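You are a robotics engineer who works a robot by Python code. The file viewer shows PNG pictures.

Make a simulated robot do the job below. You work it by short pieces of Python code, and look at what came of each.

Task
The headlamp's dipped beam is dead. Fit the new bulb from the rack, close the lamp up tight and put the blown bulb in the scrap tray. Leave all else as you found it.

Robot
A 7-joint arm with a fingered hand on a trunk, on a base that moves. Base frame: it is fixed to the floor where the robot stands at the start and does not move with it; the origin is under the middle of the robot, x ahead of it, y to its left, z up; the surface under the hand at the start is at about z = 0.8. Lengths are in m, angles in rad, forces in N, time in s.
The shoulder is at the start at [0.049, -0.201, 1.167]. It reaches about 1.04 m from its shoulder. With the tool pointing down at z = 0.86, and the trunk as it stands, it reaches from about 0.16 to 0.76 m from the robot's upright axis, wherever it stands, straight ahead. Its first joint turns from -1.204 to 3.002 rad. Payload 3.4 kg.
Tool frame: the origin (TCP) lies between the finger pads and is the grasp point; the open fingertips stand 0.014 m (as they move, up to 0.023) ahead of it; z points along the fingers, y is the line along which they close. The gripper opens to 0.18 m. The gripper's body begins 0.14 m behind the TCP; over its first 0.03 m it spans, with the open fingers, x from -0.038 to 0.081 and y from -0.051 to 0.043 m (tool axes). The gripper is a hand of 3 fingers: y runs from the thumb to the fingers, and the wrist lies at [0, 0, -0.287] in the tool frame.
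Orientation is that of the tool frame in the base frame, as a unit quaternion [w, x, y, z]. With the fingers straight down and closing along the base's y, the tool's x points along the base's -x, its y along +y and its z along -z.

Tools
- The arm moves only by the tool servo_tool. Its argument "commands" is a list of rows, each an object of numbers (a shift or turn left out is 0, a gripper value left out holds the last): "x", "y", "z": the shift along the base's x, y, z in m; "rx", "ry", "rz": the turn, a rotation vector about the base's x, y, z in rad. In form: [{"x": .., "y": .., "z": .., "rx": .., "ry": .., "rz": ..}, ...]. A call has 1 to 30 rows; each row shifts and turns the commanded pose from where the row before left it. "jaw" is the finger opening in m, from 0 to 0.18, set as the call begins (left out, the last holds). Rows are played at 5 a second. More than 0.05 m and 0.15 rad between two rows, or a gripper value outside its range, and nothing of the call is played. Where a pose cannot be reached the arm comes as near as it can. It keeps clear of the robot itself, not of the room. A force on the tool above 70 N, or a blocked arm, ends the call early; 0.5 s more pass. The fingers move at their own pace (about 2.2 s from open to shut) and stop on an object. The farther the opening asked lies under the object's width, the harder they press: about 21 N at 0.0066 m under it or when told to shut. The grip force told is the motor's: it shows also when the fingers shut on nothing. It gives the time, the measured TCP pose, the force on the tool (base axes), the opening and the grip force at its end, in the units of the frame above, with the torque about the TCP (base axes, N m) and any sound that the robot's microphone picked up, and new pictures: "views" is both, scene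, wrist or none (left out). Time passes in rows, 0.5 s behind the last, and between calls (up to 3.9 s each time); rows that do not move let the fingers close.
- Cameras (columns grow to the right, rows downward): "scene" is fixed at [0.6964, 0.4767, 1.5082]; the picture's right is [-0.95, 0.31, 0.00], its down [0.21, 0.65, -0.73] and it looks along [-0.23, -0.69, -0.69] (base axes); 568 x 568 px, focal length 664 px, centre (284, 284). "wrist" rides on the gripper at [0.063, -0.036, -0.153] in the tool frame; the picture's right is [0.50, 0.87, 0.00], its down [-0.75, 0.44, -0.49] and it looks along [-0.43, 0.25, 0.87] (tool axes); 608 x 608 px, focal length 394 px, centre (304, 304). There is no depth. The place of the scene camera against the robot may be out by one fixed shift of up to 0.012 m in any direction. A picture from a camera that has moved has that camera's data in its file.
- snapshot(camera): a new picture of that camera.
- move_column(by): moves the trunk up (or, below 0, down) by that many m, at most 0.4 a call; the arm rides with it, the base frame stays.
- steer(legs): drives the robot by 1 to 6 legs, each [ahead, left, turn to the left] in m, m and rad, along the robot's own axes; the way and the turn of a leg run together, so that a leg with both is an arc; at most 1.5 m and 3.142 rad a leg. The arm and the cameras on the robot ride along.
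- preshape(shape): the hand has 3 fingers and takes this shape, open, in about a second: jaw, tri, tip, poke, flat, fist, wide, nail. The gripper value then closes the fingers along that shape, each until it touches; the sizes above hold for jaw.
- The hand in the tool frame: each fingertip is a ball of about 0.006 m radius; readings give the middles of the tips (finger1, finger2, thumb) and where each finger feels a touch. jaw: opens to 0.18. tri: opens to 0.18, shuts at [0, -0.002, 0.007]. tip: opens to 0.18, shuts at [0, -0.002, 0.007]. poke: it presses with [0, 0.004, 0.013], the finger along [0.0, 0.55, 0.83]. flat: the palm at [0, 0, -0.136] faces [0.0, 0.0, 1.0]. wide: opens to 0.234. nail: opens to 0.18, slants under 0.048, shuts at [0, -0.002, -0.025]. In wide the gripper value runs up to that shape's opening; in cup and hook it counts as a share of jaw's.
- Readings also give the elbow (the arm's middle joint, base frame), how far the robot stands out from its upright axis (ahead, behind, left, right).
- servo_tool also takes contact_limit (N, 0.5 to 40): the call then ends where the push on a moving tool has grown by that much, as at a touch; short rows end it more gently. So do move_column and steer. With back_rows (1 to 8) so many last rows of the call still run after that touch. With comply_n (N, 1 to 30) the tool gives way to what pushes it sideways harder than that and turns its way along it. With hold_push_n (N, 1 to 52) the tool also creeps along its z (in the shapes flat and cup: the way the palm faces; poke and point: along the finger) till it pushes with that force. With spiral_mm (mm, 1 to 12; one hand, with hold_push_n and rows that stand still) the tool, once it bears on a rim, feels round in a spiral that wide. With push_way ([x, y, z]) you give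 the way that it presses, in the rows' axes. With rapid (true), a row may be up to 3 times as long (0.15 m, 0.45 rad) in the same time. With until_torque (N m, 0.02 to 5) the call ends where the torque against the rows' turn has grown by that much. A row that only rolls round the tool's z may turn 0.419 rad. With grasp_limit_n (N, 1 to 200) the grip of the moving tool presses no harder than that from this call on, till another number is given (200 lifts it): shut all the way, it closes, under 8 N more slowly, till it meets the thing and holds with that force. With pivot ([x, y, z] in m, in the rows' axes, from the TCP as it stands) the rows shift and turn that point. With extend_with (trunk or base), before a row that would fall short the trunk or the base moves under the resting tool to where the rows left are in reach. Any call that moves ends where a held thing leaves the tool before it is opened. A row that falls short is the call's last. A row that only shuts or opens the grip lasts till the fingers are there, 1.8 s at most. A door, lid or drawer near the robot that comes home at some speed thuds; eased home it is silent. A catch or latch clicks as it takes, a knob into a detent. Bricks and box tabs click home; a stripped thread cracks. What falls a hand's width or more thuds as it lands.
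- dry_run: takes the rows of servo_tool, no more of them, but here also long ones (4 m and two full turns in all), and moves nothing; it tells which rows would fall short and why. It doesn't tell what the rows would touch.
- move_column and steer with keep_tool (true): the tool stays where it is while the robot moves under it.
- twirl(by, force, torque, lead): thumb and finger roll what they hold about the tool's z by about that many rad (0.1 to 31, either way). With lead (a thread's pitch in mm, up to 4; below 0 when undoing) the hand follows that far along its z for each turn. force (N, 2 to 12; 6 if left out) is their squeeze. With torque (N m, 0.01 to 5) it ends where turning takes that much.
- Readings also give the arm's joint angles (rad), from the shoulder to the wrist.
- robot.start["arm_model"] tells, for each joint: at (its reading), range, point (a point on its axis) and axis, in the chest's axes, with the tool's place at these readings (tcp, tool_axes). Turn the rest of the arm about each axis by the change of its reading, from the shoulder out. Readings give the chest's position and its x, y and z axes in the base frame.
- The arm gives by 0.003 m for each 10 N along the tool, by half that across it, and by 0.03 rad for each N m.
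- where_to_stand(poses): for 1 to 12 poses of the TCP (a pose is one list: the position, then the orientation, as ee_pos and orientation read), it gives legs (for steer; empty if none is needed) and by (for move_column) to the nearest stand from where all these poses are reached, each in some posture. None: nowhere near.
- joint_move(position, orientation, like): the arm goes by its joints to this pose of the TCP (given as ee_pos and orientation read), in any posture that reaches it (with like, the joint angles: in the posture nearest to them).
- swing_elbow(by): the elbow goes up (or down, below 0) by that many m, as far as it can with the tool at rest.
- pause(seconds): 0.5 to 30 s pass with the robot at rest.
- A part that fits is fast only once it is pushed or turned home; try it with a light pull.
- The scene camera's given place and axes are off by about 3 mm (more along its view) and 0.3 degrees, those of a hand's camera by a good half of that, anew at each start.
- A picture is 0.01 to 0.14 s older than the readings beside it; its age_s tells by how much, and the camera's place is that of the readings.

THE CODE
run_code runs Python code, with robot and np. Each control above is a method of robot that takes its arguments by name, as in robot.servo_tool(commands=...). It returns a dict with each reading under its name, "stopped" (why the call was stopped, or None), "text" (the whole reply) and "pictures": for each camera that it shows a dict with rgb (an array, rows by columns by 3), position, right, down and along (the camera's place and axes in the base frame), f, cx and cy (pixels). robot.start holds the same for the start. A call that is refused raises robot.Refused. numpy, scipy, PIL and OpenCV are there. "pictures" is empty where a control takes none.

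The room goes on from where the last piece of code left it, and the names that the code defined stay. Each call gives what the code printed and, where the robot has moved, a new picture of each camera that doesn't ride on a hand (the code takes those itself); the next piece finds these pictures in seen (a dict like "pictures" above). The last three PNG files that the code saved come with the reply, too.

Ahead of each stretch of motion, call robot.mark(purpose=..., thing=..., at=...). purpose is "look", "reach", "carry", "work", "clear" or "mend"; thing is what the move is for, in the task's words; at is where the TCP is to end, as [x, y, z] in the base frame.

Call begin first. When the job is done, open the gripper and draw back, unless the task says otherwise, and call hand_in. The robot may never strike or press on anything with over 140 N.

Request:
begin()

```text
The code runs in /workdir/runs/start0.
t: 0.0
ee_pos: [0.4428, -0.2813, 1.0804]
orientation: [-0.001, 0.0, 1.0, 0.001]
wrist_force: [0.6, 0.9, -0.3]
ft_torque: [0.01, -0.01, -0.04]
finger_gap: 0.1799
gripper_force: 0.0
shape: jaw
fingertips: [[0.0835, 0.0483, 0.0075], [-0.0828, 0.0487, 0.0067], [-0.0001, -0.0963, 0.0068]]
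joint angles: [-0.183, 2.241, 0.653, 2.189, 2.251, -1.421, -0.691]
elbow: [0.1428, -0.488, 1.4041]
trunk travel left (down, up): [-0.275, 0.267]
robot x, y, heading: [0.0011, 0.0023, -0.0]
stands out: [0.535, 0.256, 0.238, 0.581]
chest position: [0.0312, -0.0065, 1.1687]
chest axes: [[0.9952, 0.0005, -0.0981], [0.0, 1.0, 0.0048], [0.0982, -0.0047, 0.9952]]
at 0 s; pictures: scene
```

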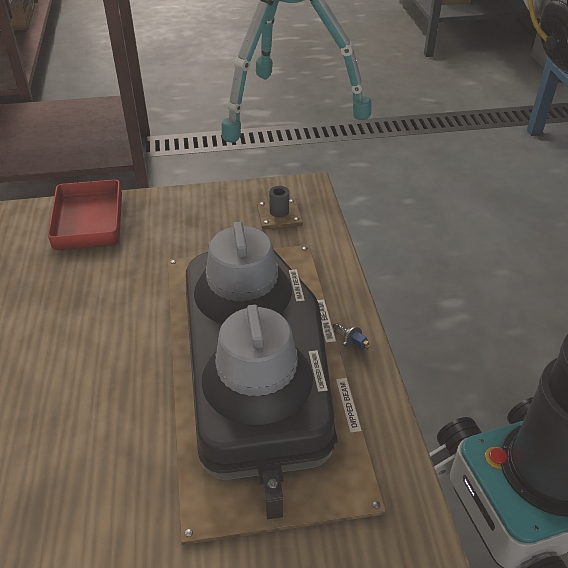

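```python
from PIL import Image
import json
print(robot.start.keys())
for k,v in robot.start.items():
    if k!='pictures': print(k, v)
s=robot.snapshot(camera='scene'); w=robot.snapshot(camera='wrist')
print(s['text']); 
S=s['pictures']['scene']; W=w['pictures']['wrist']
for P in (S,W):
    print({k:v for k,v in P.items() if k!='rgb'})
def crop(P,box,sc,name):
    im=Image.fromarray(P['rgb']).crop(box); im=im.resize((im.width*sc,im.height*sc),Image.LANCZOS); im.save(name)
crop(S,(150,160,410,440),4,'a.png')
crop(W,(0,0,608,608),2,'b.png')
```

```text
dict_keys(['stopped', 'text', 't', 'ee_pos', 'orientation', 'wrist_force', 'ft_torque', 'finger_gap', 'gripper_force', 'shape', 'fingertips', 'joint angles', 'elbow', 'trunk travel left (down, up)', 'robot x, y, heading', 'stands out', 'chest position', 'chest axes', 'pictures', 'arm_model'])
stopped None
text t: 0.0
ee_pos: [0.4428, -0.2813, 1.0804]
orientation: [-0.001, 0.0, 1.0, 0.001]
wrist_force: [0.6, 0.9, -0.3]
ft_torque: [0.01, -0.01, -0.04]
finger_gap: 0.1799
gripper_force: 0.0
shape: jaw
fingertips: [[0.0835, 0.0483, 0.0075], [-0.0828, 0.0487, 0.0067], [-0.0001, -0.0963, 0.0068]]
joint angles: [-0.183, 2.241, 0.653, 2.189, 2.251, -1.421, -0.691]
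elbow: [0.1428, -0.488, 1.4041]
trunk travel left (down, up): [-0.275, 0.267]
robot x, y, heading: [0.0011, 0.0023, -0.0]
stands out: [0.535, 0.256, 0.238, 0.581]
chest position: [0.0312, -0.0065, 1.1687]
chest axes: [[0.9952, 0.0005, -0.0981], [0.0, 1.0, 0.0048], [0.0982, -0.0047, 0.9952]]
t 0.0
ee_pos [0.4428, -0.2813, 1.0804]
orientation [-0.001, 0.0, 1.0, 0.001]
wrist_force [0.6, 0.9, -0.3]
ft_torque [0.01, -0.01, -0.04]
finger_gap 0.1799
gripper_force 0.0
shape jaw
fingertips [[0.0835, 0.0483, 0.0075], [-0.0828, 0.0487, 0.0067], [-0.0001, -0.0963, 0.0068]]
joint angles [-0.183, 2.241, 0.653, 2.189, 2.251, -1.421, -0.691]
elbow [0.1428, -0.488, 1.4041]
trunk travel left (down, up) [-0.275, 0.267]
robot x, y, heading [0.0011, 0.0023, -0.0]
stands out [0.535, 0.256, 0.238, 0.581]
chest position [0.0312, -0.0065, 1.1687]
chest axes [[0.9952, 0.0005, -0.0981], [0.0, 1.0, 0.0048], [0.0982, -0.0047, 0.9952]]
arm_model {'at': [-0.18378, 2.24135, 0.65275, 2.18899, 2.25217, -1.42017, -0.69115], 'range': [[-1.15192, 2.96706], [-0.40143, 2.56563], [-2.56563, 2.56563], [0.03491, 2.51327], [-2.86234, 2.86234], [-2.00713, 2.00713], [-3.00197, 3.00197]], 'point': [[0.0171, -0.1205, 0.001], [0.0171, -0.1954, 0.0013], [0.0299, -0.2855, 0.0723], [0.0879, -0.4836, 0.2483], [0.1799, -0.4105, 0.2598], [0.3859, -0.269, 0.2427], [0.3913, -0.2695, 0.188]], 'axis': [[-0.0005, -1.0, 0.0047], [-0.9836, 0.0013, 0.1804], [0.1117, -0.7806, 0.6149], [-0.4849, 0.4973, 0.7194], [0.6421, 0.7609, -0.0933], [0.7666, -0.6369, 0.0814], [0.0988, -0.0082, -0.9951]], 'slides': [False, False, False, False, False, False, False], 'tcp': [0.4143, -0.2714, -0.0431], 'tool_axes': [[-0.9951, -0.0007, -0.0988], [0.0001, 1.0, -0.0082], [0.0988, -0.0082, -0.9951]]}
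taken
{'position': array([0.6964, 0.4767, 1.5082]), 'right': array([-0.9498,  0.3127,  0.    ]), 'down': array([ 0.2147,  0.6521, -0.7271]), 'along': array([-0.2274, -0.6906, -0.6865]), 'f': 663.8, 'cx': 284.0, 'cy': 284.0, 'age_s': 0.029}
{'position': array([ 0.3799, -0.3173,  1.2348]), 'right': array([-0.5031,  0.8643,  0.0014]), 'down': array([0.7534, 0.4377, 0.4908]), 'along': array([ 0.4236,  0.248 , -0.8713]), 'f': 393.9, 'cx': 304.0, 'cy': 304.0, 'age_s': 0.03}
at 0 s; pictures: a.png, b.png
```

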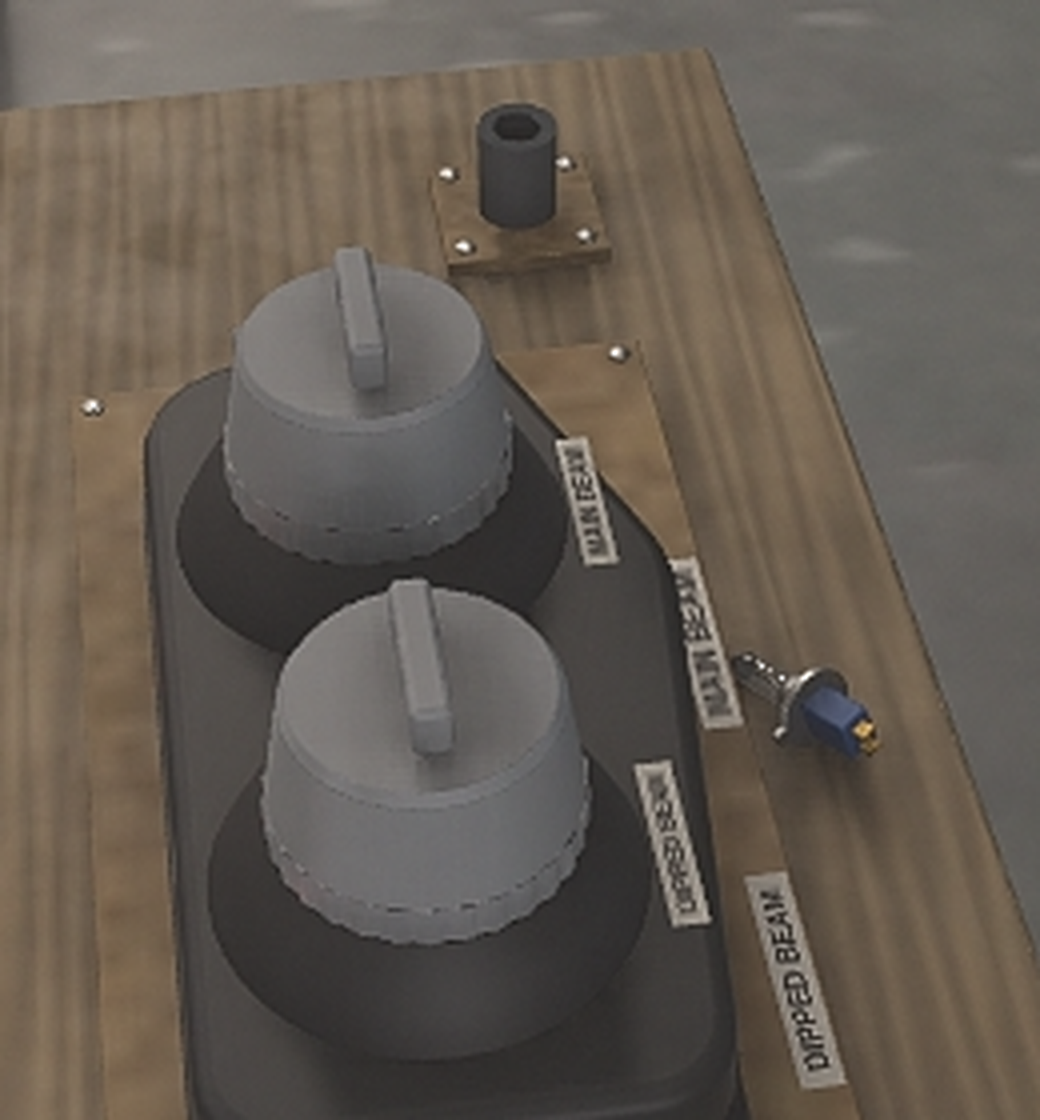

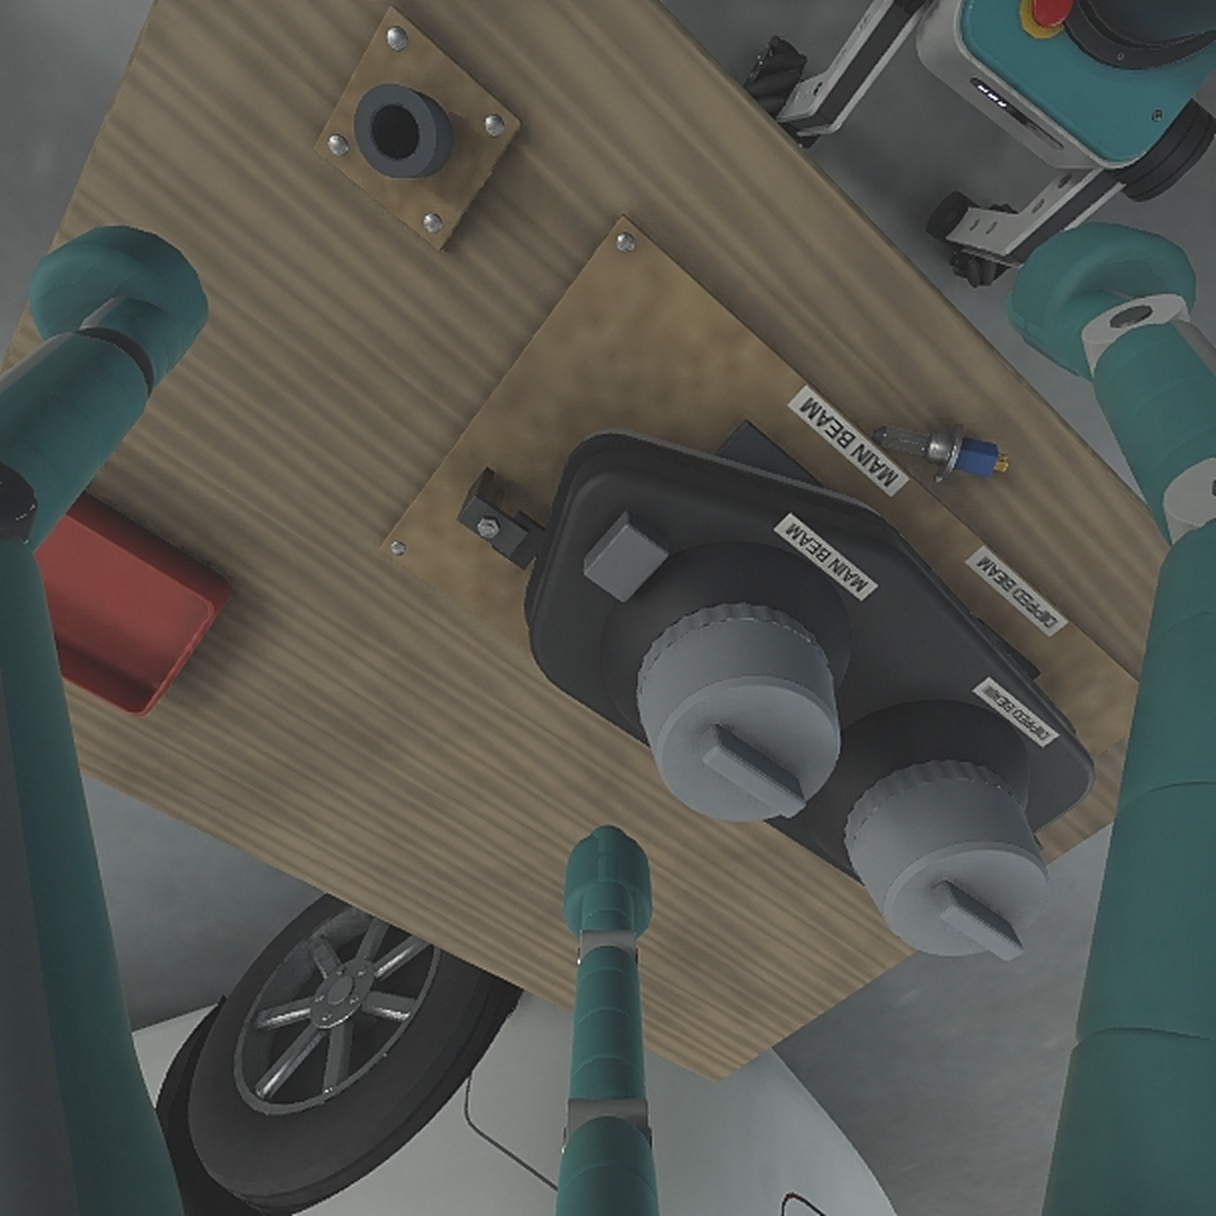

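```python
def ray(P,u,v):
    d=P['along']+P['right']*(u-P['cx'])/P['f']+P['down']*(v-P['cy'])/P['f']
    return np.array(P['position']),d/np.linalg.norm(d)
def tri(*obs):
    A=np.zeros((3,3));b=np.zeros(3)
    rs=[ray(*o) for o in obs]
    for o,d in rs:
        M=np.eye(3)-np.outer(d,d);A+=M;b+=M@o
    p=np.linalg.solve(A,b)
    return p,[round(float(np.linalg.norm(np.cross(p-o,d))),4) for o,d in rs]
def onz(P,u,v,z):
    o,d=ray(P,u,v); return o+d*(z-o[2])/d[2]
def proj(P,p):
    q=np.array(p)-P['position']; z=q@P['along']
    return np.array([P['cx']+P['f']*(q@P['right'])/z,P['cy']+P['f']*(q@P['down'])/z])
np.set_printoptions(precision=4,suppress=True)
from PIL import ImageDraw
def zoom(P,box,sc,name,step=10,pts=None,gain=1.0):
    a=np.clip(P['rgb'].astype(float)*gain,0,255).astype(np.uint8)
    im=Image.fromarray(a).crop(box); im=im.resize((im.width*sc,im.height*sc),Image.BICUBIC)
    d=ImageDraw.Draw(im)
    if step:
        for u in range((box[0]//step+1)*step,box[2],step):
            x=(u-box[0])*sc; d.line([x,0,x,8],fill=(255,255,0)); d.text((x+2,8),str(u),fill=(255,255,0))
        for v in range((box[1]//step+1)*step,box[3],step):
            y=(v-box[1])*sc; d.line([0,y,8,y],fill=(255,255,0)); d.text((10,y-4),str(v),fill=(255,255,0))
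    if pts is not None:
        for p in pts:
            u,v=proj(P,p); x=(u-box[0])*sc;y=(v-box[1])*sc
            d.ellipse([x-2,y-2,x+2,y+2],fill=(255,0,0))
    im.save(name)
zoom(S,(320,310,384,364),16,'a.png',gain=1.4)
zoom(W,(425,195,515,255),12,'b.png',gain=1.5)
S0=S;W0=W
pairs={'rack screw near-robot -y':((150+564/4,160+162/4),(396/2,37/2)),
'rack screw2':((150+585/4,160+235/4),(494/2,125/2)),
'rack screw3':((150+463/4,160+246/4),(432/2,223/2)),
'rack screw4':((150+447/4,160+174/4),(338/2,145/2)),
'rack top':((150+517/4,160+124/4),(394/2,131/2)),
'board screw':((150+618/4,160+353/4),(626/2,241/2)),
'board screw2':((150+92/4,160+406/4),(398/2,548/2)),
'bulb tip':((150+736/4,160+660/4),(875/2,436/2)),
'bulb pins':((150+872/4,160+738/4),(1006/2,462/2)),
'dip bar +y end top':((150+432/4,160+715/4),(1014/2,953/2)),
'dip bar -y end top':((150+409/4,160+584/4),(945/2,900/2)),
'main bar +y':((150+368/4,160+350/4),(796/2,807/2)),
'main bar -y':((150+350/4,160+251/4),(709/2,750/2)),
}
for k,(a,b) in pairs.items(): print(k,*tri((S,*a),(W,*b)))
```

```text
rack screw near-robot -y [ 0.3858 -0.4218  0.8126] [0.0016, 0.0016]
rack screw2 [ 0.3938 -0.3704  0.8119] [0.0016, 0.0016]
rack screw3 [ 0.4454 -0.3786  0.8122] [0.0019, 0.0019]
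rack screw4 [ 0.4373 -0.4294  0.8123] [0.0018, 0.0018]
rack top [ 0.4149 -0.3999  0.8541] [0.0012, 0.0012]
board screw [ 0.4055 -0.2935  0.8111] [0.0022, 0.0022]
board screw2 [ 0.6149 -0.3257  0.8121] [0.0023, 0.0023]
bulb tip [ 0.4206 -0.1234  0.8072] [0.0021, 0.0021]
bulb pins [ 0.3953 -0.0606  0.8239] [0.0029, 0.0029]
dip bar +y end top [0.5725 0.0217 0.9832] [0.0029, 0.0029]
dip bar -y end top [ 0.5636 -0.0296  0.9801] [0.0033, 0.0033]
main bar +y [ 0.5489 -0.1276  0.9831] [0.0025, 0.0025]
main bar -y [ 0.5415 -0.177   0.9828] [0.0022, 0.0022]
at 0 s; pictures: a.png, b.png
```

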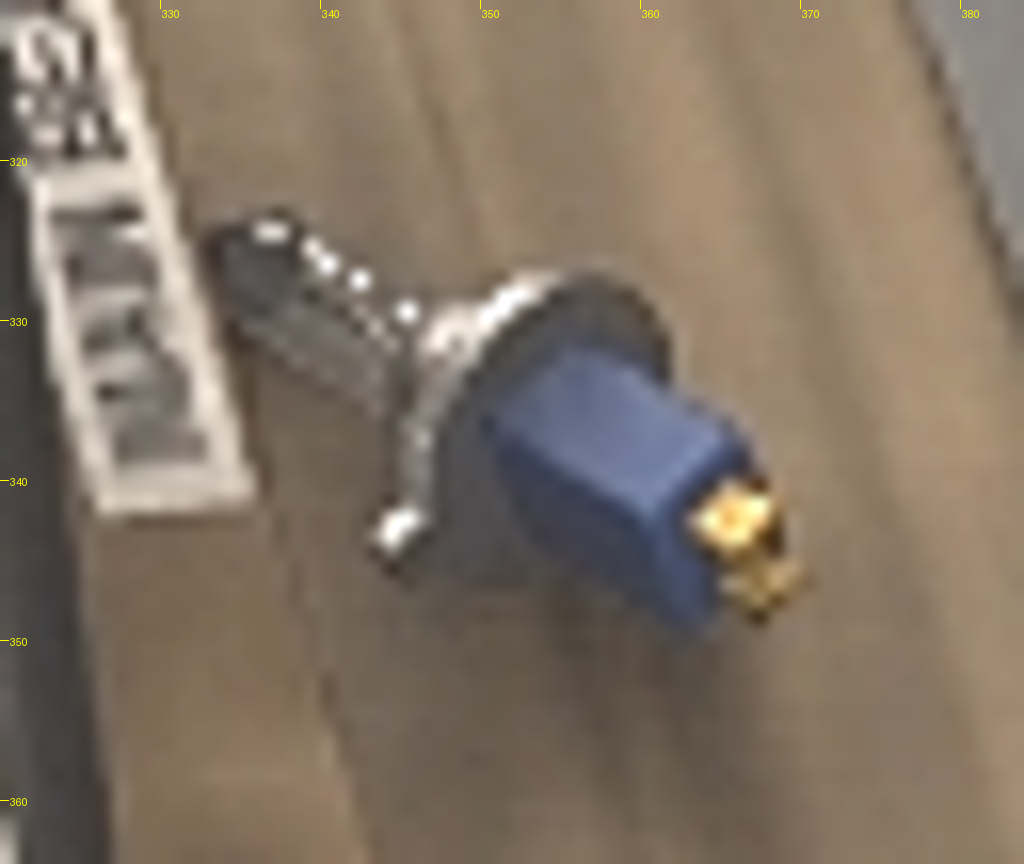

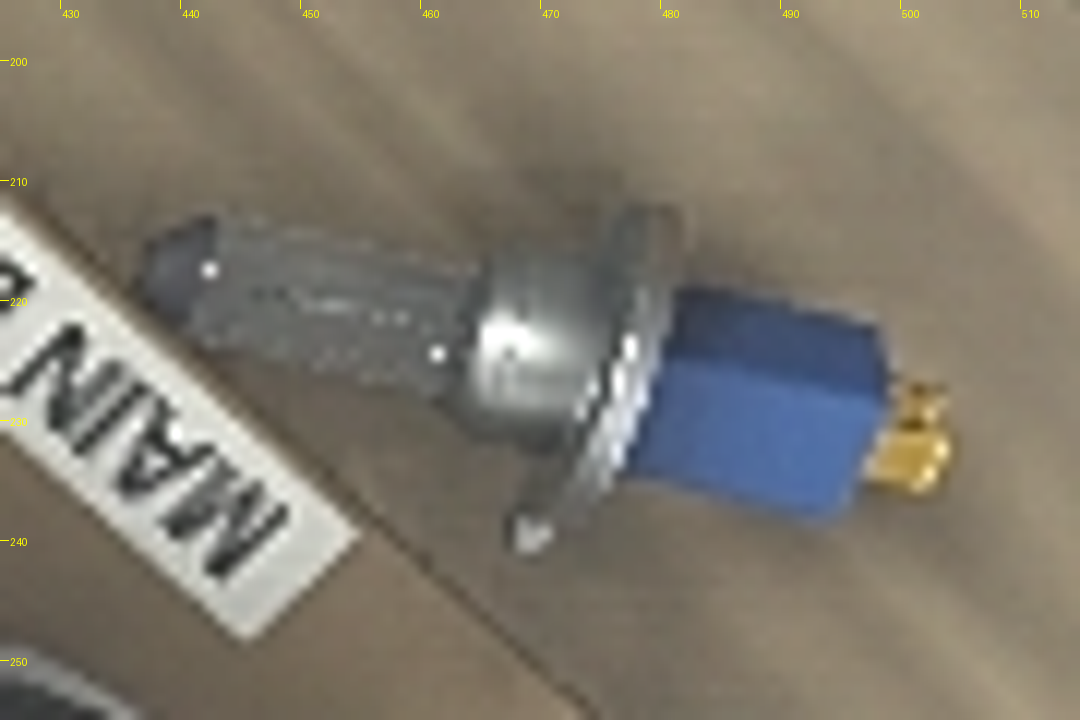

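```python
zoom(S,(200,295,315,410),9,'a.png',gain=1.4)
zoom(W,(410,365,540,495),8,'b.png',gain=1.5)
zoom(S,(200,0,390,160),6,'c.png',gain=1.3)
```

```text
at 0 s; pictures: a.png, b.png, c.png
```

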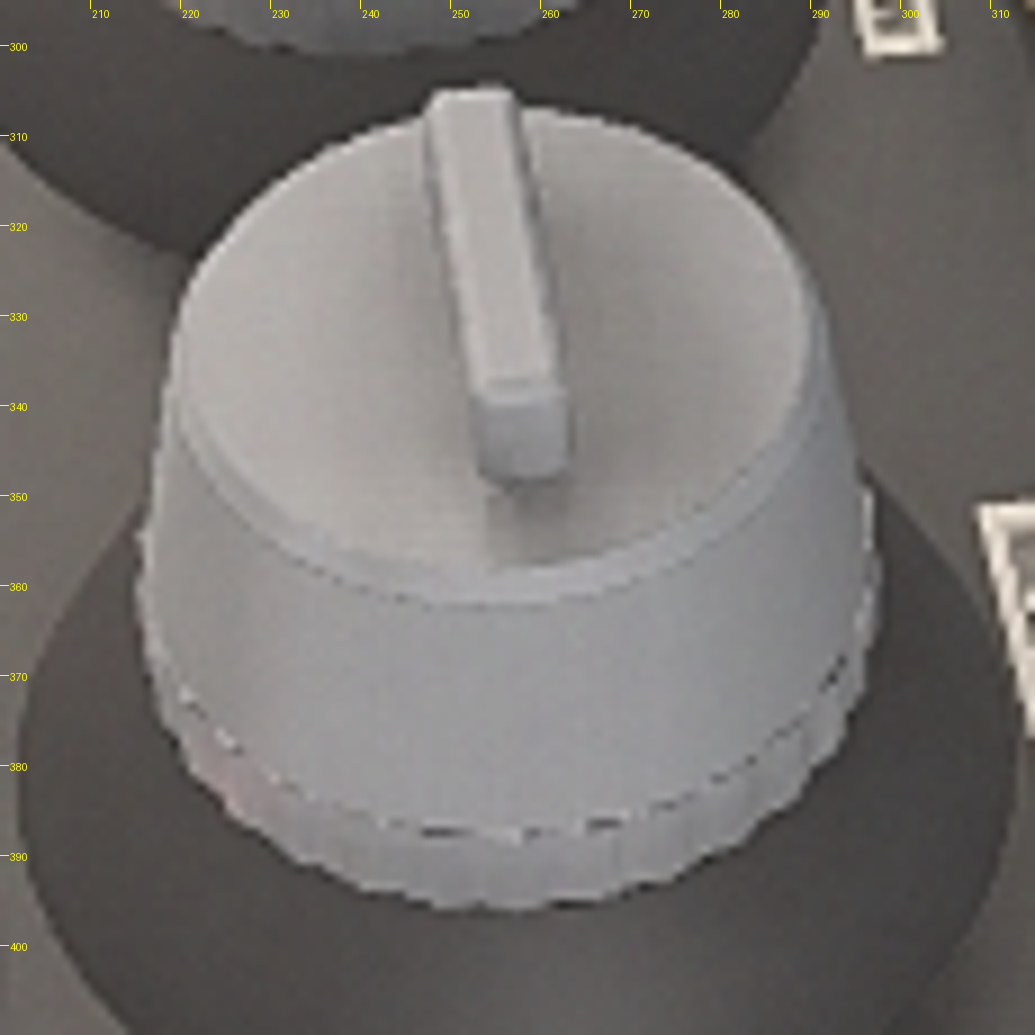

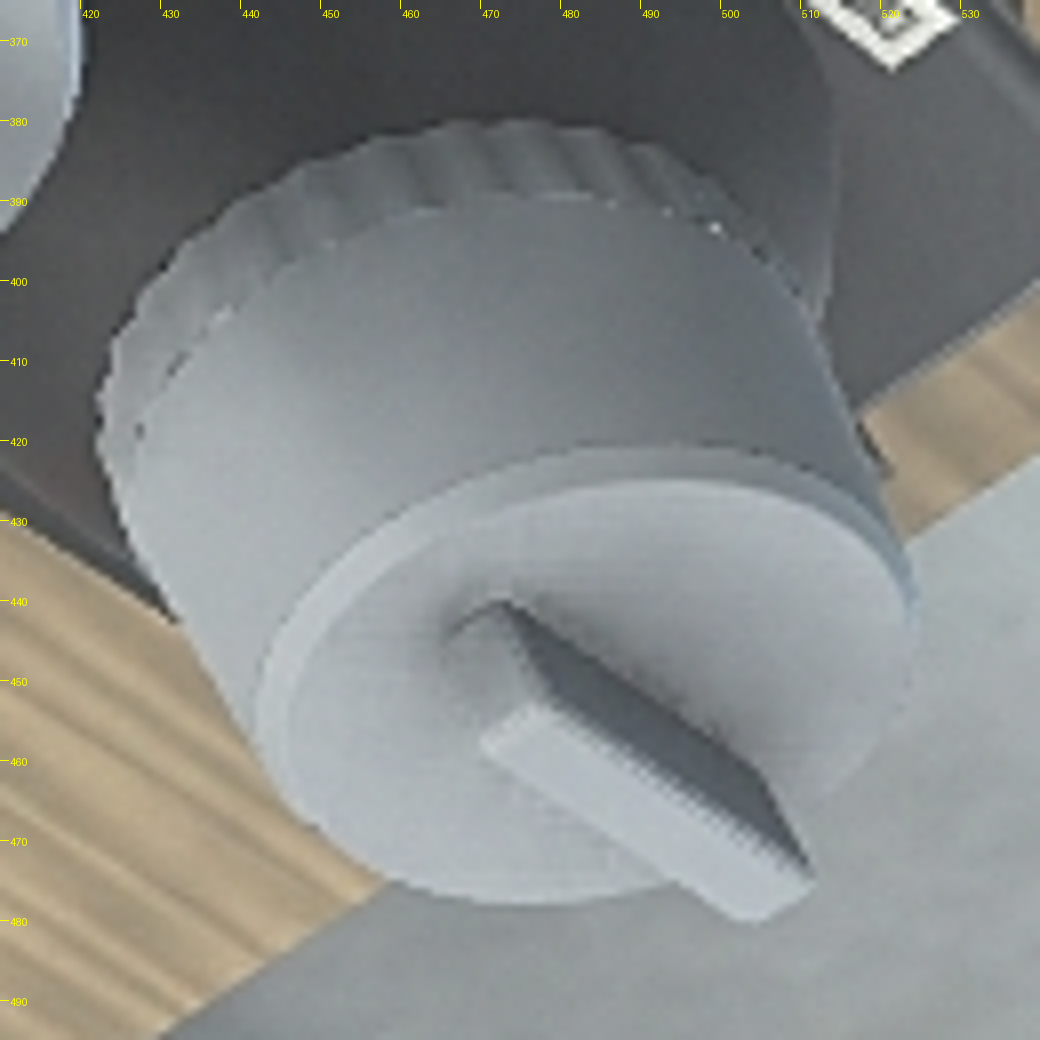

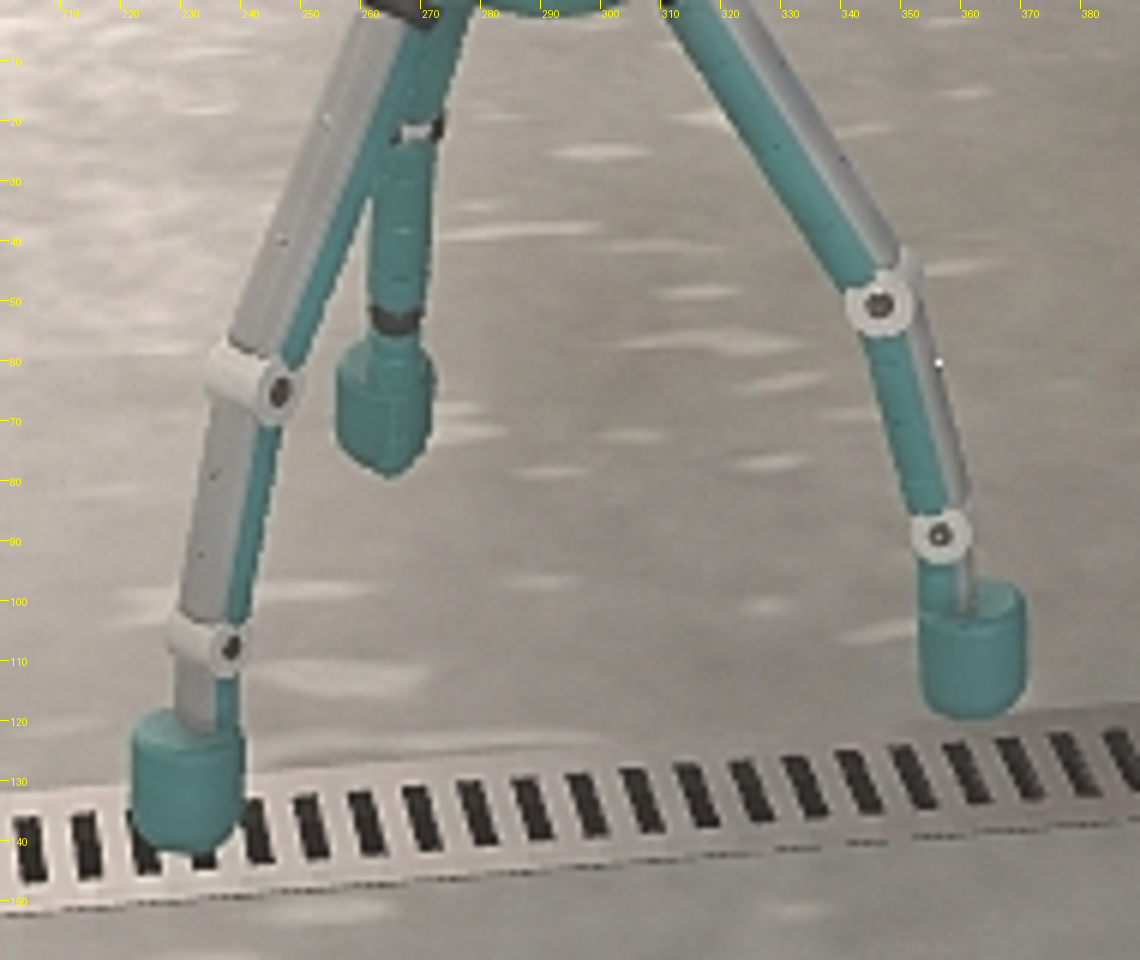

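```python
from scipy.optimize import least_squares
from scipy.spatial.transform import Rotation as Rot
def fitcirc(obs,x0,fix={}):
    names=['x','y','z','r']
    def full(v):
        it=iter(v); return [fix[n] if n in fix else next(it) for n in names]
    def res(v):
        x,y,z,r=full(v); out=[]
        for P,pts in obs:
            for u,vv in pts:
                p=onz(P,u,vv,z); out.append(np.hypot(p[0]-x,p[1]-y)-r)
        return out
    s=least_squares(res,[a for a,n in zip(x0,names) if n not in fix]); return np.array(full(s.x)),np.abs(s.fun).max()
def zp(pts,o,sc): return [(o[0]+a/sc,o[1]+b/sc) for a,b in pts]
sp=zp([(182,360),(500,570),(808,340),(530,108),(300,518),(700,512),(290,168),(700,152)],(200,295),9)
wp=zp([(288,730),(400,567),(520,507),(670,480),(800,500),(880,560),(540,903),(400,880),(310,815)],(410,365),8)
print(fitcirc([(S0,sp),(W0,wp)],[.57,0,.965,.035]))
for z in (0.96,0.965,0.97):
    print(fitcirc([(S0,sp)],[.57,0,.965,.035],{'z':z}),fitcirc([(W0,wp)],[.57,0,.965,.035],{'z':z}))
sp2=zp([(140,600),(190,760),(300,855),(500,907),(700,860),(820,755),(878,580)],(200,295),9)
wp2=zp([(98,430),(140,290),(250,190),(400,133),(520,122),(650,145)],(410,365),8)
print(fitcirc([(S0,sp2),(W0,wp2)],[.57,0,.915,.045]))
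for uv in [(55,184),(121,180),(118,236),(49,240)]: print('tray',onz(S0,*uv,0.83))
for uv in [(329,172),(465,560),(0,201)]: print('table',onz(S0,*uv,0.80))
for uv in [(168,260),(310,246),(384,514),(182,541)]: print('board',onz(S0,*uv,0.81))
def Rof(q): return Rot.from_quat([q[1],q[2],q[3],q[0]])
def qof(R): x=R.as_quat(); return [x[3],x[0],x[1],x[2]]
Rdown=Rot.from_matrix(np.array([[-1,0,0],[0,1,0],[0,0,-1]]).T)
def Ryaw(a): return Rot.from_rotvec([0,0,a])*Rdown
cur={'p':np.array(robot.start['ee_pos']),'R':Rof(robot.start['orientation'])}
def row(dp,rv): return dict(x=float(dp[0]),y=float(dp[1]),z=float(dp[2]),rx=float(rv[0]),ry=float(rv[1]),rz=float(rv[2]))
def dry(wps):
    p=cur['p'];R=cur['R'];rows=[]
    for q,Q in wps:
        rows.append(row(np.array(q)-p,(Q*R.inv()).as_rotvec()));p=np.array(q);R=Q
    return robot.dry_run(commands=rows)
print(dry([((.568,-.004,1.06),Ryaw(-0.6)),((.568,-.004,.945),Ryaw(-0.6)),((.568,-.004,.945),Ryaw(1.2))])['text'])
```

```text
(array([ 0.5681, -0.0032,  0.9675,  0.0379]), np.float64(0.004054153007744615))
(array([ 0.5694, -0.0113,  0.96  ,  0.039 ]), np.float64(0.00047151697249304264)) (array([0.5713, 0.0076, 0.96  , 0.039 ]), np.float64(0.00043738158833335483))
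(array([ 0.5706, -0.0069,  0.965 ,  0.0386]), np.float64(0.00046721642025658594)) (array([0.5678, 0.0017, 0.965 , 0.0383]), np.float64(0.00042942281763073964))
(array([ 0.5718, -0.0024,  0.97  ,  0.0382]), np.float64(0.0004629158406739692)) (array([ 0.5643, -0.0042,  0.97  ,  0.0376]), np.float64(0.0004214634158449665))
(array([ 0.5693, -0.004 ,  0.9139,  0.0469]), np.float64(0.003677146297607431))
tray [ 0.7762 -0.5774  0.83  ]
tray [ 0.6635 -0.5532  0.83  ]
tray [ 0.6906 -0.3962  0.83  ]
tray [ 0.7969 -0.4206  0.83  ]
table [ 0.2844 -0.5023  0.8   ]
table [0.412  0.2373 0.8   ]
table [ 0.8773 -0.6005  0.8   ]
board [ 0.6232 -0.3364  0.81  ]
board [ 0.3966 -0.2982  0.81  ]
board [0.4761 0.166  0.81  ]
board [0.6976 0.126  0.81  ]
would fall short: row 1, 2, 3 (row 1: joint 1, 2 at its end (1 is at the shoulder); short by 0.067 m and 0.122 rad; another posture of the arm reaches the last pose; with extend_with the robot looks for a place from which the rows are in reach)
fingertips at the last pose, as now bent (base frame): [[0.491, -0.063, 0.939], [0.552, 0.092, 0.94], [0.656, -0.038, 0.94]]
at 0 s; pictures: scene
```

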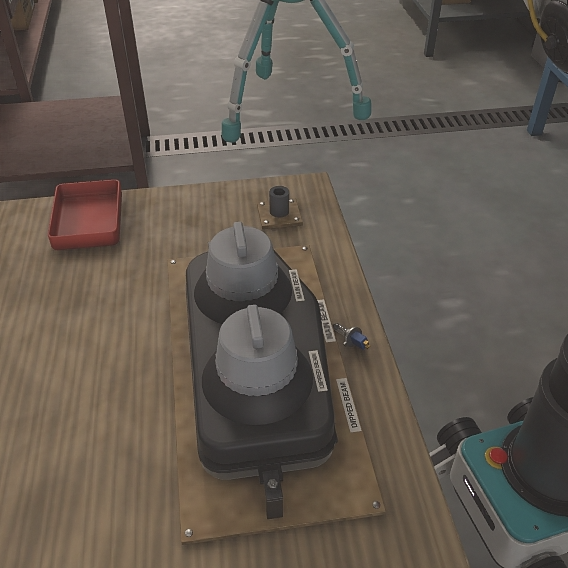

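```python
AM=robot.start['arm_model']
q0=np.array(AM['at']);LIM=np.array(AM['range']);PT=np.array(AM['point']);AX=np.array(AM['axis']);AX/=np.linalg.norm(AX,axis=1)[:,None]
TCP0=np.array(AM['tcp']);TA0=Rot.from_matrix(np.array(AM['tool_axes']).T).as_matrix()
def fk(q,cp,cR):
    R=np.eye(3);t=np.zeros(3);pts=[]
    for i in range(7):
        pts.append(R@PT[i]+t)
        Ri=Rot.from_rotvec(AX[i]*(q[i]-q0[i])).as_matrix()
        t=R@(PT[i]-Ri@PT[i])+t;R=R@Ri
    return cp+cR@(R@TCP0+t),cR@R@TA0,[cp+cR@p for p in pts]
cp0=np.array(robot.start['chest position']);cR0=np.array(robot.start['chest axes']).T
print(fk(q0,cp0,cR0))
def pose(p,R): return [float(a) for a in list(p)+qof(R)]
P=[pose((.568,-.004,1.06),Ryaw(0)),pose((.568,-.004,.92),Ryaw(0)),pose((.73,-.48,.88),Ryaw(0)),pose((.415,-.40,.88),Ryaw(0)),pose((.40,-.07,.82),Ryaw(0))]
print(robot.where_to_stand(poses=P)['text'])
for z in (1.06,1.02,.98):
  for yaw in (-0.6,0,0.6):
    print(z,yaw,dry([((.568,-.004,z),Ryaw(yaw))])['text'].split('\n')[0])
```

```text
(array([ 0.4393, -0.2775,  1.0839]), array([[-1.    , -0.0007,  0.0006],
       [-0.0007,  1.    , -0.0035],
       [-0.0007, -0.0034, -1.    ]]), [array([ 0.0483, -0.127 ,  1.1674]), array([ 0.0483, -0.2019,  1.1674]), array([ 0.0681, -0.2923,  1.2363]), array([ 0.1431, -0.4912,  1.4049]), array([ 0.2357, -0.4181,  1.4076]), array([ 0.4391, -0.2764,  1.3711]), array([ 0.4391, -0.2767,  1.3161])])
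legs: [[0.075, -0.075, 0.0]]
by: -0.1
1.06 -0.6 would fall short: row 1 (row 1: joint 1, 2 at its end (1 is at the shoulder); short by 0.067 m and 0.122 rad; another posture of the arm reaches the last pose; with extend_with the robot looks for a place from which the rows are in reach)
1.06 0 would fall short: row 1 (row 1: joint 1, 2 at its end (1 is at the shoulder); short by 0.067 m and 0.0 rad; another posture of the arm reaches the last pose; with extend_with the robot looks for a place from which the rows are in reach)
1.06 0.6 would fall short: row 1 (row 1: joint 2 at its end (1 is at the shoulder); short by 0.067 m and 0.14 rad; another posture of the arm reaches the last pose; with extend_with the robot looks for a place from which the rows are in reach)
1.02 -0.6 would fall short: row 1 (row 1: joint 1, 2 at its end (1 is at the shoulder); short by 0.064 m and 0.122 rad; another posture of the arm reaches the last pose; with extend_with the robot looks for a place from which the rows are in reach)
1.02 0 would fall short: row 1 (row 1: joint 1, 2 at its end (1 is at the shoulder); short by 0.064 m and 0.0 rad; another posture of the arm reaches the last pose; with extend_with the robot looks for a place from which the rows are in reach)
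1.02 0.6 would fall short: row 1 (row 1: joint 1, 2 at its end (1 is at the shoulder); short by 0.064 m and 0.122 rad; another posture of the arm reaches the last pose; with extend_with the robot looks for a place from which the rows are in reach)
0.98 -0.6 would fall short: row 1 (row 1: joint 1, 2 at its end (1 is at the shoulder); short by 0.061 m and 0.122 rad; another posture of the arm reaches the last pose; with extend_with the robot looks for a place from which the rows are in reach)
0.98 0 would fall short: row 1 (row 1: joint 1, 2 at its end (1 is at the shoulder); short by 0.061 m and 0.0 rad; another posture of the arm reaches the last pose; with extend_with the robot looks for a place from which the rows are in reach)
0.98 0.6 would fall short: row 1 (row 1: joint 1, 2 at its end (1 is at the shoulder); short by 0.059 m and 0.105 rad; another posture of the arm reaches the last pose; with extend_with the robot looks for a place from which the rows are in reach)
at 0 s; pictures: scene
```

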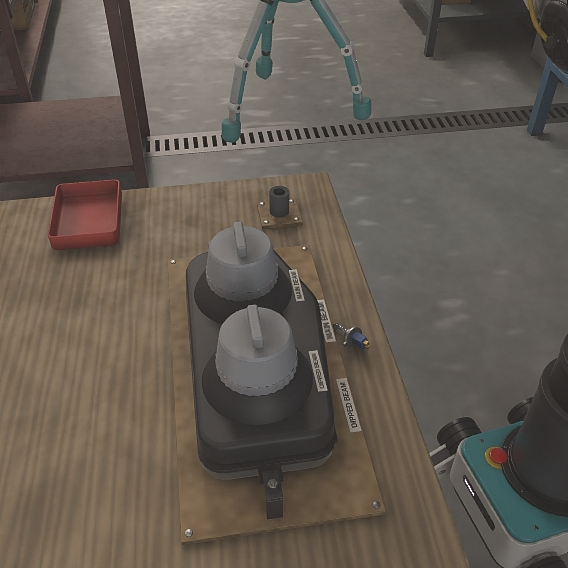

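```python
def rodr(a,t):
    K=np.array([[0,-a[2],a[1]],[a[2],0,-a[0]],[-a[1],a[0],0]]);return np.eye(3)+np.sin(t)*K+(1-np.cos(t))*K@K
def fkJ(q,cp,cR):
    R=cR.copy();t=cp.copy();pts=[];axs=[]
    for i in range(7):
        pts.append(R@PT[i]+t);axs.append(R@AX[i])
        Ri=rodr(AX[i],q[i]-q0[i]);t=R@(PT[i]-Ri@PT[i])+t;R=R@Ri
    p=R@TCP0+t;pts=np.array(pts);axs=np.array(axs)
    J=np.vstack([np.cross(axs,p-pts).T,axs.T])
    return p,R@TA0,J,pts
def rv_of(M):
    v=np.array([M[2,1]-M[1,2],M[0,2]-M[2,0],M[1,0]-M[0,1]])/2;s=np.linalg.norm(v);c=(np.trace(M)-1)/2
    return v if s<1e-9 else v/s*np.arctan2(s,c)
def marg(q): return np.minimum(q-LIM[:,0],LIM[:,1]-q)
def ik(p,R,q,cp,cR,it=80,center=0.15):
    q=q.copy();Rm=R.as_matrix();p=np.array(p)
    for k in range(it):
        pp,RR,J,pts=fkJ(q,cp,cR)
        e=np.r_[p-pp,0.3*rv_of(Rm@RR.T)];J=J.copy();J[3:]*=0.3
        Ji=J.T@np.linalg.inv(J@J.T+1e-4*np.eye(6))
        g=np.exp(-(q-LIM[:,0])/0.2)-np.exp(-(LIM[:,1]-q)/0.2)
        dq=Ji@e+(center*(np.eye(7)-Ji@J)@g if k<it-8 else 0)
        m=np.abs(dq).max()
        if m>0.3: dq*=0.3/m
        q=np.clip(q+dq,LIM[:,0],LIM[:,1])
    pp,RR,J,pts=fkJ(q,cp,cR)
    return q,np.linalg.norm(np.r_[p-pp,0.3*rv_of(Rm@RR.T)]),pts
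def stand(dx,dy,th,dz):
    Rz=rodr([0,0,1],th);return Rz@cp0+np.array([dx,dy,dz]),Rz@cR0
tg={'capH':((.568,-.004,1.06),Ryaw(0)),'sock':((.568,-.004,.92),Ryaw(0)),'tray':((.71,-.46,.87),Ryaw(0)),'park':((.72,-.2,.83),Ryaw(0)),'rack':((.415,-.40,.875),Ryaw(0))}
for dz in (-0.1,0,0.1,0.2):
  for dx,dy in ((0,0),(0.07,0),(0,0.1),(0.07,0.1),(0.07,0.2)):
    cp,cR=stand(dx,dy,0,dz);out=[]
    for k,(p,R) in tg.items():
        q,e,pts=ik(p,R,q0,cp,cR)
        out.append(f"{k}:{'X%.3f'%e if e>0.002 else '%.2f(j%d) q4=%.1f ez=%.2f'%(marg(q).min(),marg(q).argmin()+1,q[3],pts[3][2])}")
    print(dx,dy,dz,' | '.join(out))
```

```text
0 0 -0.1 capH:X0.119 | sock:X0.087 | tray:0.09(j2) q4=1.0 ez=1.18 | park:X0.054 | rack:0.23(j4) q4=2.3 ez=1.21
0.07 0 -0.1 capH:X0.073 | sock:X0.050 | tray:0.28(j2) q4=1.4 ez=1.21 | park:0.03(j2) q4=1.6 ez=1.20 | rack:0.04(j4) q4=2.5 ez=1.04
0 0.1 -0.1 capH:X0.020 | sock:0.01(j2) q4=1.9 ez=1.24 | tray:X0.079 | park:X0.003 | rack:0.15(j6) q4=2.1 ez=1.06
0.07 0.1 -0.1 capH:0.05(j2) q4=1.9 ez=1.30 | sock:0.09(j2) q4=2.1 ez=1.25 | tray:0.28(j1) q4=1.1 ez=1.20 | park:0.14(j2) q4=1.6 ez=1.21 | rack:0.06(j6) q4=2.3 ez=1.03
0.07 0.2 -0.1 capH:0.21(j2) q4=1.9 ez=1.30 | sock:0.27(j2) q4=2.1 ez=1.26 | tray:X0.032 | park:0.22(j2) q4=1.5 ez=1.20 | rack:0.04(j6) q4=2.0 ez=1.02
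0 0 0 capH:X0.093 | sock:X0.090 | tray:0.02(j1) q4=1.0 ez=1.25 | park:X0.094 | rack:0.19(j4) q4=2.3 ez=1.26
0.07 0 0 capH:X0.053 | sock:X0.051 | tray:0.22(j1) q4=1.4 ez=1.29 | park:X0.003 | rack:0.00(j4) q4=2.5 ez=1.28
0 0.1 0 capH:0.01(j2) q4=1.8 ez=1.35 | sock:0.00(j2) q4=1.9 ez=1.31 | tray:X0.101 | park:X0.034 | rack:0.34(j6) q4=2.1 ez=1.13
0.07 0.1 0 capH:0.09(j2) q4=2.0 ez=1.36 | sock:0.07(j2) q4=2.2 ez=1.32 | tray:0.16(j1) q4=1.1 ez=1.27 | park:0.10(j2) q4=1.6 ez=1.28 | rack:0.20(j4) q4=2.3 ez=1.09
0.07 0.2 0 capH:0.26(j2) q4=2.1 ez=1.37 | sock:0.26(j2) q4=2.2 ez=1.33 | tray:X0.066 | park:0.14(j1) q4=1.5 ez=1.28 | rack:0.22(j6) q4=2.1 ez=1.09
0 0 0.1 capH:X0.084 | sock:X0.127 | tray:X0.083 | park:X0.170 | rack:0.23(j4) q4=2.3 ez=1.35
0.07 0 0.1 capH:X0.049 | sock:X0.089 | tray:0.07(j1) q4=1.4 ez=1.35 | park:X0.077 | rack:0.05(j4) q4=2.5 ez=1.34
0 0.1 0.1 capH:0.01(j2) q4=1.9 ez=1.42 | sock:X0.013 | tray:X0.206 | park:X0.128 | rack:0.41(j4) q4=2.1 ez=1.31
0.07 0.1 0.1 capH:0.09(j2) q4=2.1 ez=1.44 | sock:0.02(j2) q4=2.2 ez=1.39 | tray:X0.010 | park:X0.015 | rack:0.24(j4) q4=2.3 ez=1.37
0.07 0.2 0.1 capH:0.27(j2) q4=2.2 ez=1.44 | sock:0.19(j2) q4=2.2 ez=1.40 | tray:X0.165 | park:X0.008 | rack:0.39(j6) q4=2.0 ez=1.15
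0 0 0.2 capH:X0.108 | sock:X0.193 | tray:X0.207 | park:X0.268 | rack:0.27(j1) q4=2.2 ez=1.45
0.07 0 0.2 capH:X0.070 | sock:X0.159 | tray:X0.090 | park:X0.188 | rack:0.20(j4) q4=2.3 ez=1.31
0 0.1 0.2 capH:X0.007 | sock:X0.092 | tray:X0.316 | park:X0.241 | rack:0.39(j1) q4=2.0 ez=1.43
0.07 0.1 0.2 capH:0.04(j2) q4=2.2 ez=1.50 | sock:X0.049 | tray:X0.159 | park:X0.148 | rack:0.36(j4) q4=2.1 ez=1.40
0.07 0.2 0.2 capH:0.22(j2) q4=2.2 ez=1.51 | sock:0.06(j1) q4=2.1 ez=1.46 | tray:X0.223 | park:X0.144 | rack:0.60(j4) q4=1.9 ez=1.41
at 0 s; pictures: none, as the robot has not moved
```

```python
def Rdir(az,el,roll=0):
    # tool z along azimuth az, el below horizontal; roll=0: thumb (-y) on top
    z=np.array([np.cos(az)*np.cos(el),np.sin(az)*np.cos(el),-np.sin(el)])
    y=np.array([-np.cos(az)*np.sin(el),-np.sin(az)*np.sin(el),-np.cos(el)])
    x=np.cross(y,z)
    return Rot.from_matrix(np.array([x,y,z]).T)*Rot.from_rotvec([0,0,roll])
LIMs=LIM.copy()
def best(p,R,cp,cR):
    b=None
    for s in (q0,np.array([0.3,1.6,0.3,1.8,1.5,-1.2,0])):
        bb=None
        q,e,pts=ik(p,R,s,cp,cR,it=50)
        if e>0.002:
            s2=s.copy();s2[6]=2 if q[6]<0 else -2
            q,e,pts=ik(p,R,s2,cp,cR,it=50)
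        sc=marg(q)[:6].min() if e<0.002 else -e
        if b is None or sc>b[0]: b=(sc,q,pts)
    return b
azb=np.radians(-68)
tg={'capH':((.568,-.004,1.06),Ryaw(0)),'sock':((.568,-.004,.92),Ryaw(0)),'tray':((.71,-.45,.85),Rdir(-0.8,np.radians(50))),'bulb30':((.40,-.072,.822),Rdir(azb,np.radians(30))),'bulb45':((.40,-.072,.822),Rdir(azb,np.radians(45))),'park1':((.56,.25,.83),Ryaw(0)),'park2':((.53,-.40,.83),Ryaw(0))}
for dz in (-0.1,0):
  for dx,dy,th in ((0.05,0.2,0),(0.05,0.3,0),(0.05,0.4,0),(0.0,0.3,0),(0.05,0.2,0.3),(0.05,0.3,-0.2),(0.1,0.4,-0.3),(0.05,0.4,-0.3)):
    cp,cR=stand(dx,dy,th,dz);out=[]
    for k,(p,R) in tg.items():
        sc,q,pts=best(p,R,cp,cR)
        out.append(f"{k}:{sc:.2f}(j{marg(q)[:6].argmin()+1})")
    print(dx,dy,th,dz,' '.join(out))
```

```text
0.05 0.2 0 -0.1 capH:0.17(j2) sock:0.24(j2) tray:0.56(j1) bulb30:-0.09(j4) bulb45:-0.14(j4) park1:-0.12(j1) park2:0.64(j6)
0.05 0.3 0 -0.1 capH:0.28(j2) sock:0.36(j2) tray:0.53(j1) bulb30:0.03(j4) bulb45:-0.14(j2) park1:-0.01(j2) park2:0.63(j6)
0.05 0.4 0 -0.1 capH:0.33(j6) sock:0.46(j2) tray:0.31(j1) bulb30:-0.16(j4) bulb45:-0.05(j2) park1:0.15(j2) park2:0.24(j1)
0.0 0.3 0 -0.1 capH:0.21(j2) sock:0.29(j2) tray:0.33(j1) bulb30:0.07(j6) bulb45:-0.11(j4) park1:-0.03(j2) park2:0.45(j1)
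0.05 0.2 0.3 -0.1 capH:0.36(j6) sock:0.27(j4) tray:0.64(j2) bulb30:-0.16(j4) bulb45:-0.20(j4) park1:0.07(j2) park2:0.09(j6)
0.05 0.3 -0.2 -0.1 capH:0.09(j2) sock:0.16(j2) tray:0.23(j1) bulb30:0.14(j4) bulb45:-0.17(j2) park1:-0.12(j1) park2:0.31(j1)
0.1 0.4 -0.3 -0.1 capH:0.16(j2) sock:0.23(j2) tray:0.10(j1) bulb30:-0.18(j2) bulb45:-0.09(j2) park1:-0.04(j2) park2:0.03(j1)
0.05 0.4 -0.3 -0.1 capH:0.06(j2) sock:0.14(j2) tray:-0.21(j1) bulb30:-0.19(j2) bulb45:-0.11(j2) park1:-0.08(j1) park2:-0.13(j1)
0.05 0.2 0 0 capH:0.23(j2) sock:0.23(j2) tray:0.36(j1) bulb30:0.25(j2) bulb45:-0.08(j4) park1:-0.15(j1) park2:0.68(j1)
0.05 0.3 0 0 capH:0.35(j2) sock:0.37(j2) tray:0.30(j1) bulb30:0.18(j4) bulb45:-0.13(j4) park1:-0.03(j1) park2:0.50(j1)
0.05 0.4 0 0 capH:0.43(j2) sock:0.49(j2) tray:0.08(j1) bulb30:0.12(j4) bulb45:-0.08(j4) park1:0.35(j4) park2:0.33(j6)
0.0 0.3 0 0 capH:0.28(j2) sock:0.29(j2) tray:0.14(j1) bulb30:0.29(j4) bulb45:-0.05(j4) park1:-0.06(j1) park2:0.25(j1)
0.05 0.2 0.3 0 capH:0.32(j4) sock:0.19(j4) tray:0.72(j4) bulb30:0.17(j4) bulb45:-0.12(j4) park1:0.02(j2) park2:0.25(j6)
0.05 0.3 -0.2 0 capH:0.15(j2) sock:0.15(j2) tray:0.07(j1) bulb30:0.28(j4) bulb45:-0.25(j2) park1:-0.16(j1) park2:0.16(j1)
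0.1 0.4 -0.3 0 capH:0.22(j2) sock:0.22(j2) tray:-0.52(j1) bulb30:0.16(j4) bulb45:-0.17(j2) park1:0.40(j4) park2:-0.07(j1)
0.05 0.4 -0.3 0 capH:0.13(j2) sock:0.13(j2) tray:-0.24(j1) bulb30:-0.29(j2) bulb45:-0.19(j2) park1:-0.11(j1) park2:-0.19(j1)
at 0 s; pictures: none, as the robot has not moved
```

```python
last={}
def upd(r,show=True):
    global last
    last=r
    cur['p']=np.array(r['ee_pos']);cur['R']=Rof(r['orientation'])
    if show: print(r['text'])
    return r
def snap(c='wrist'): return robot.snapshot(camera=c)['pictures'][c]
robot.mark(purpose='reach',thing='dipped beam cap',at=[0.473,0.0,1.08])
r=upd(robot.steer(legs=[[0.03,0.28,0]]))
W1=snap(); zoom(W1,(0,0,608,608),2,'a.png',step=50,gain=1.3)
```

```text
t: 2.1
ee_pos: [0.4728, -0.0097, 1.0817]
orientation: [-0.003, -0.001, 1.0, 0.004]
wrist_force: [-0.2, 1.0, -0.6]
ft_torque: [0.05, -0.04, 0.04]
finger_gap: 0.1799
gripper_force: 0.1
shape: jaw
fingertips: [[0.0835, 0.0483, 0.0075], [-0.0828, 0.0487, 0.0067], [-0.0001, -0.0963, 0.0068]]
joint angles: [-0.18, 2.229, 0.646, 2.187, 2.248, -1.424, -0.7]
elbow: [0.1745, -0.2165, 1.403]
trunk travel left (down, up): [-0.275, 0.267]
robot x, y, heading: [0.0263, 0.2737, 0.006]
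stands out: [0.535, 0.266, 0.26, 0.585]
chest position: [0.0609, 0.2693, 1.169]
chest axes: [[0.9952, 0.0037, -0.0982], [-0.0032, 1.0, 0.0052], [0.0982, -0.0049, 0.9952]]
at 2 s; pictures: scene, a.png
```

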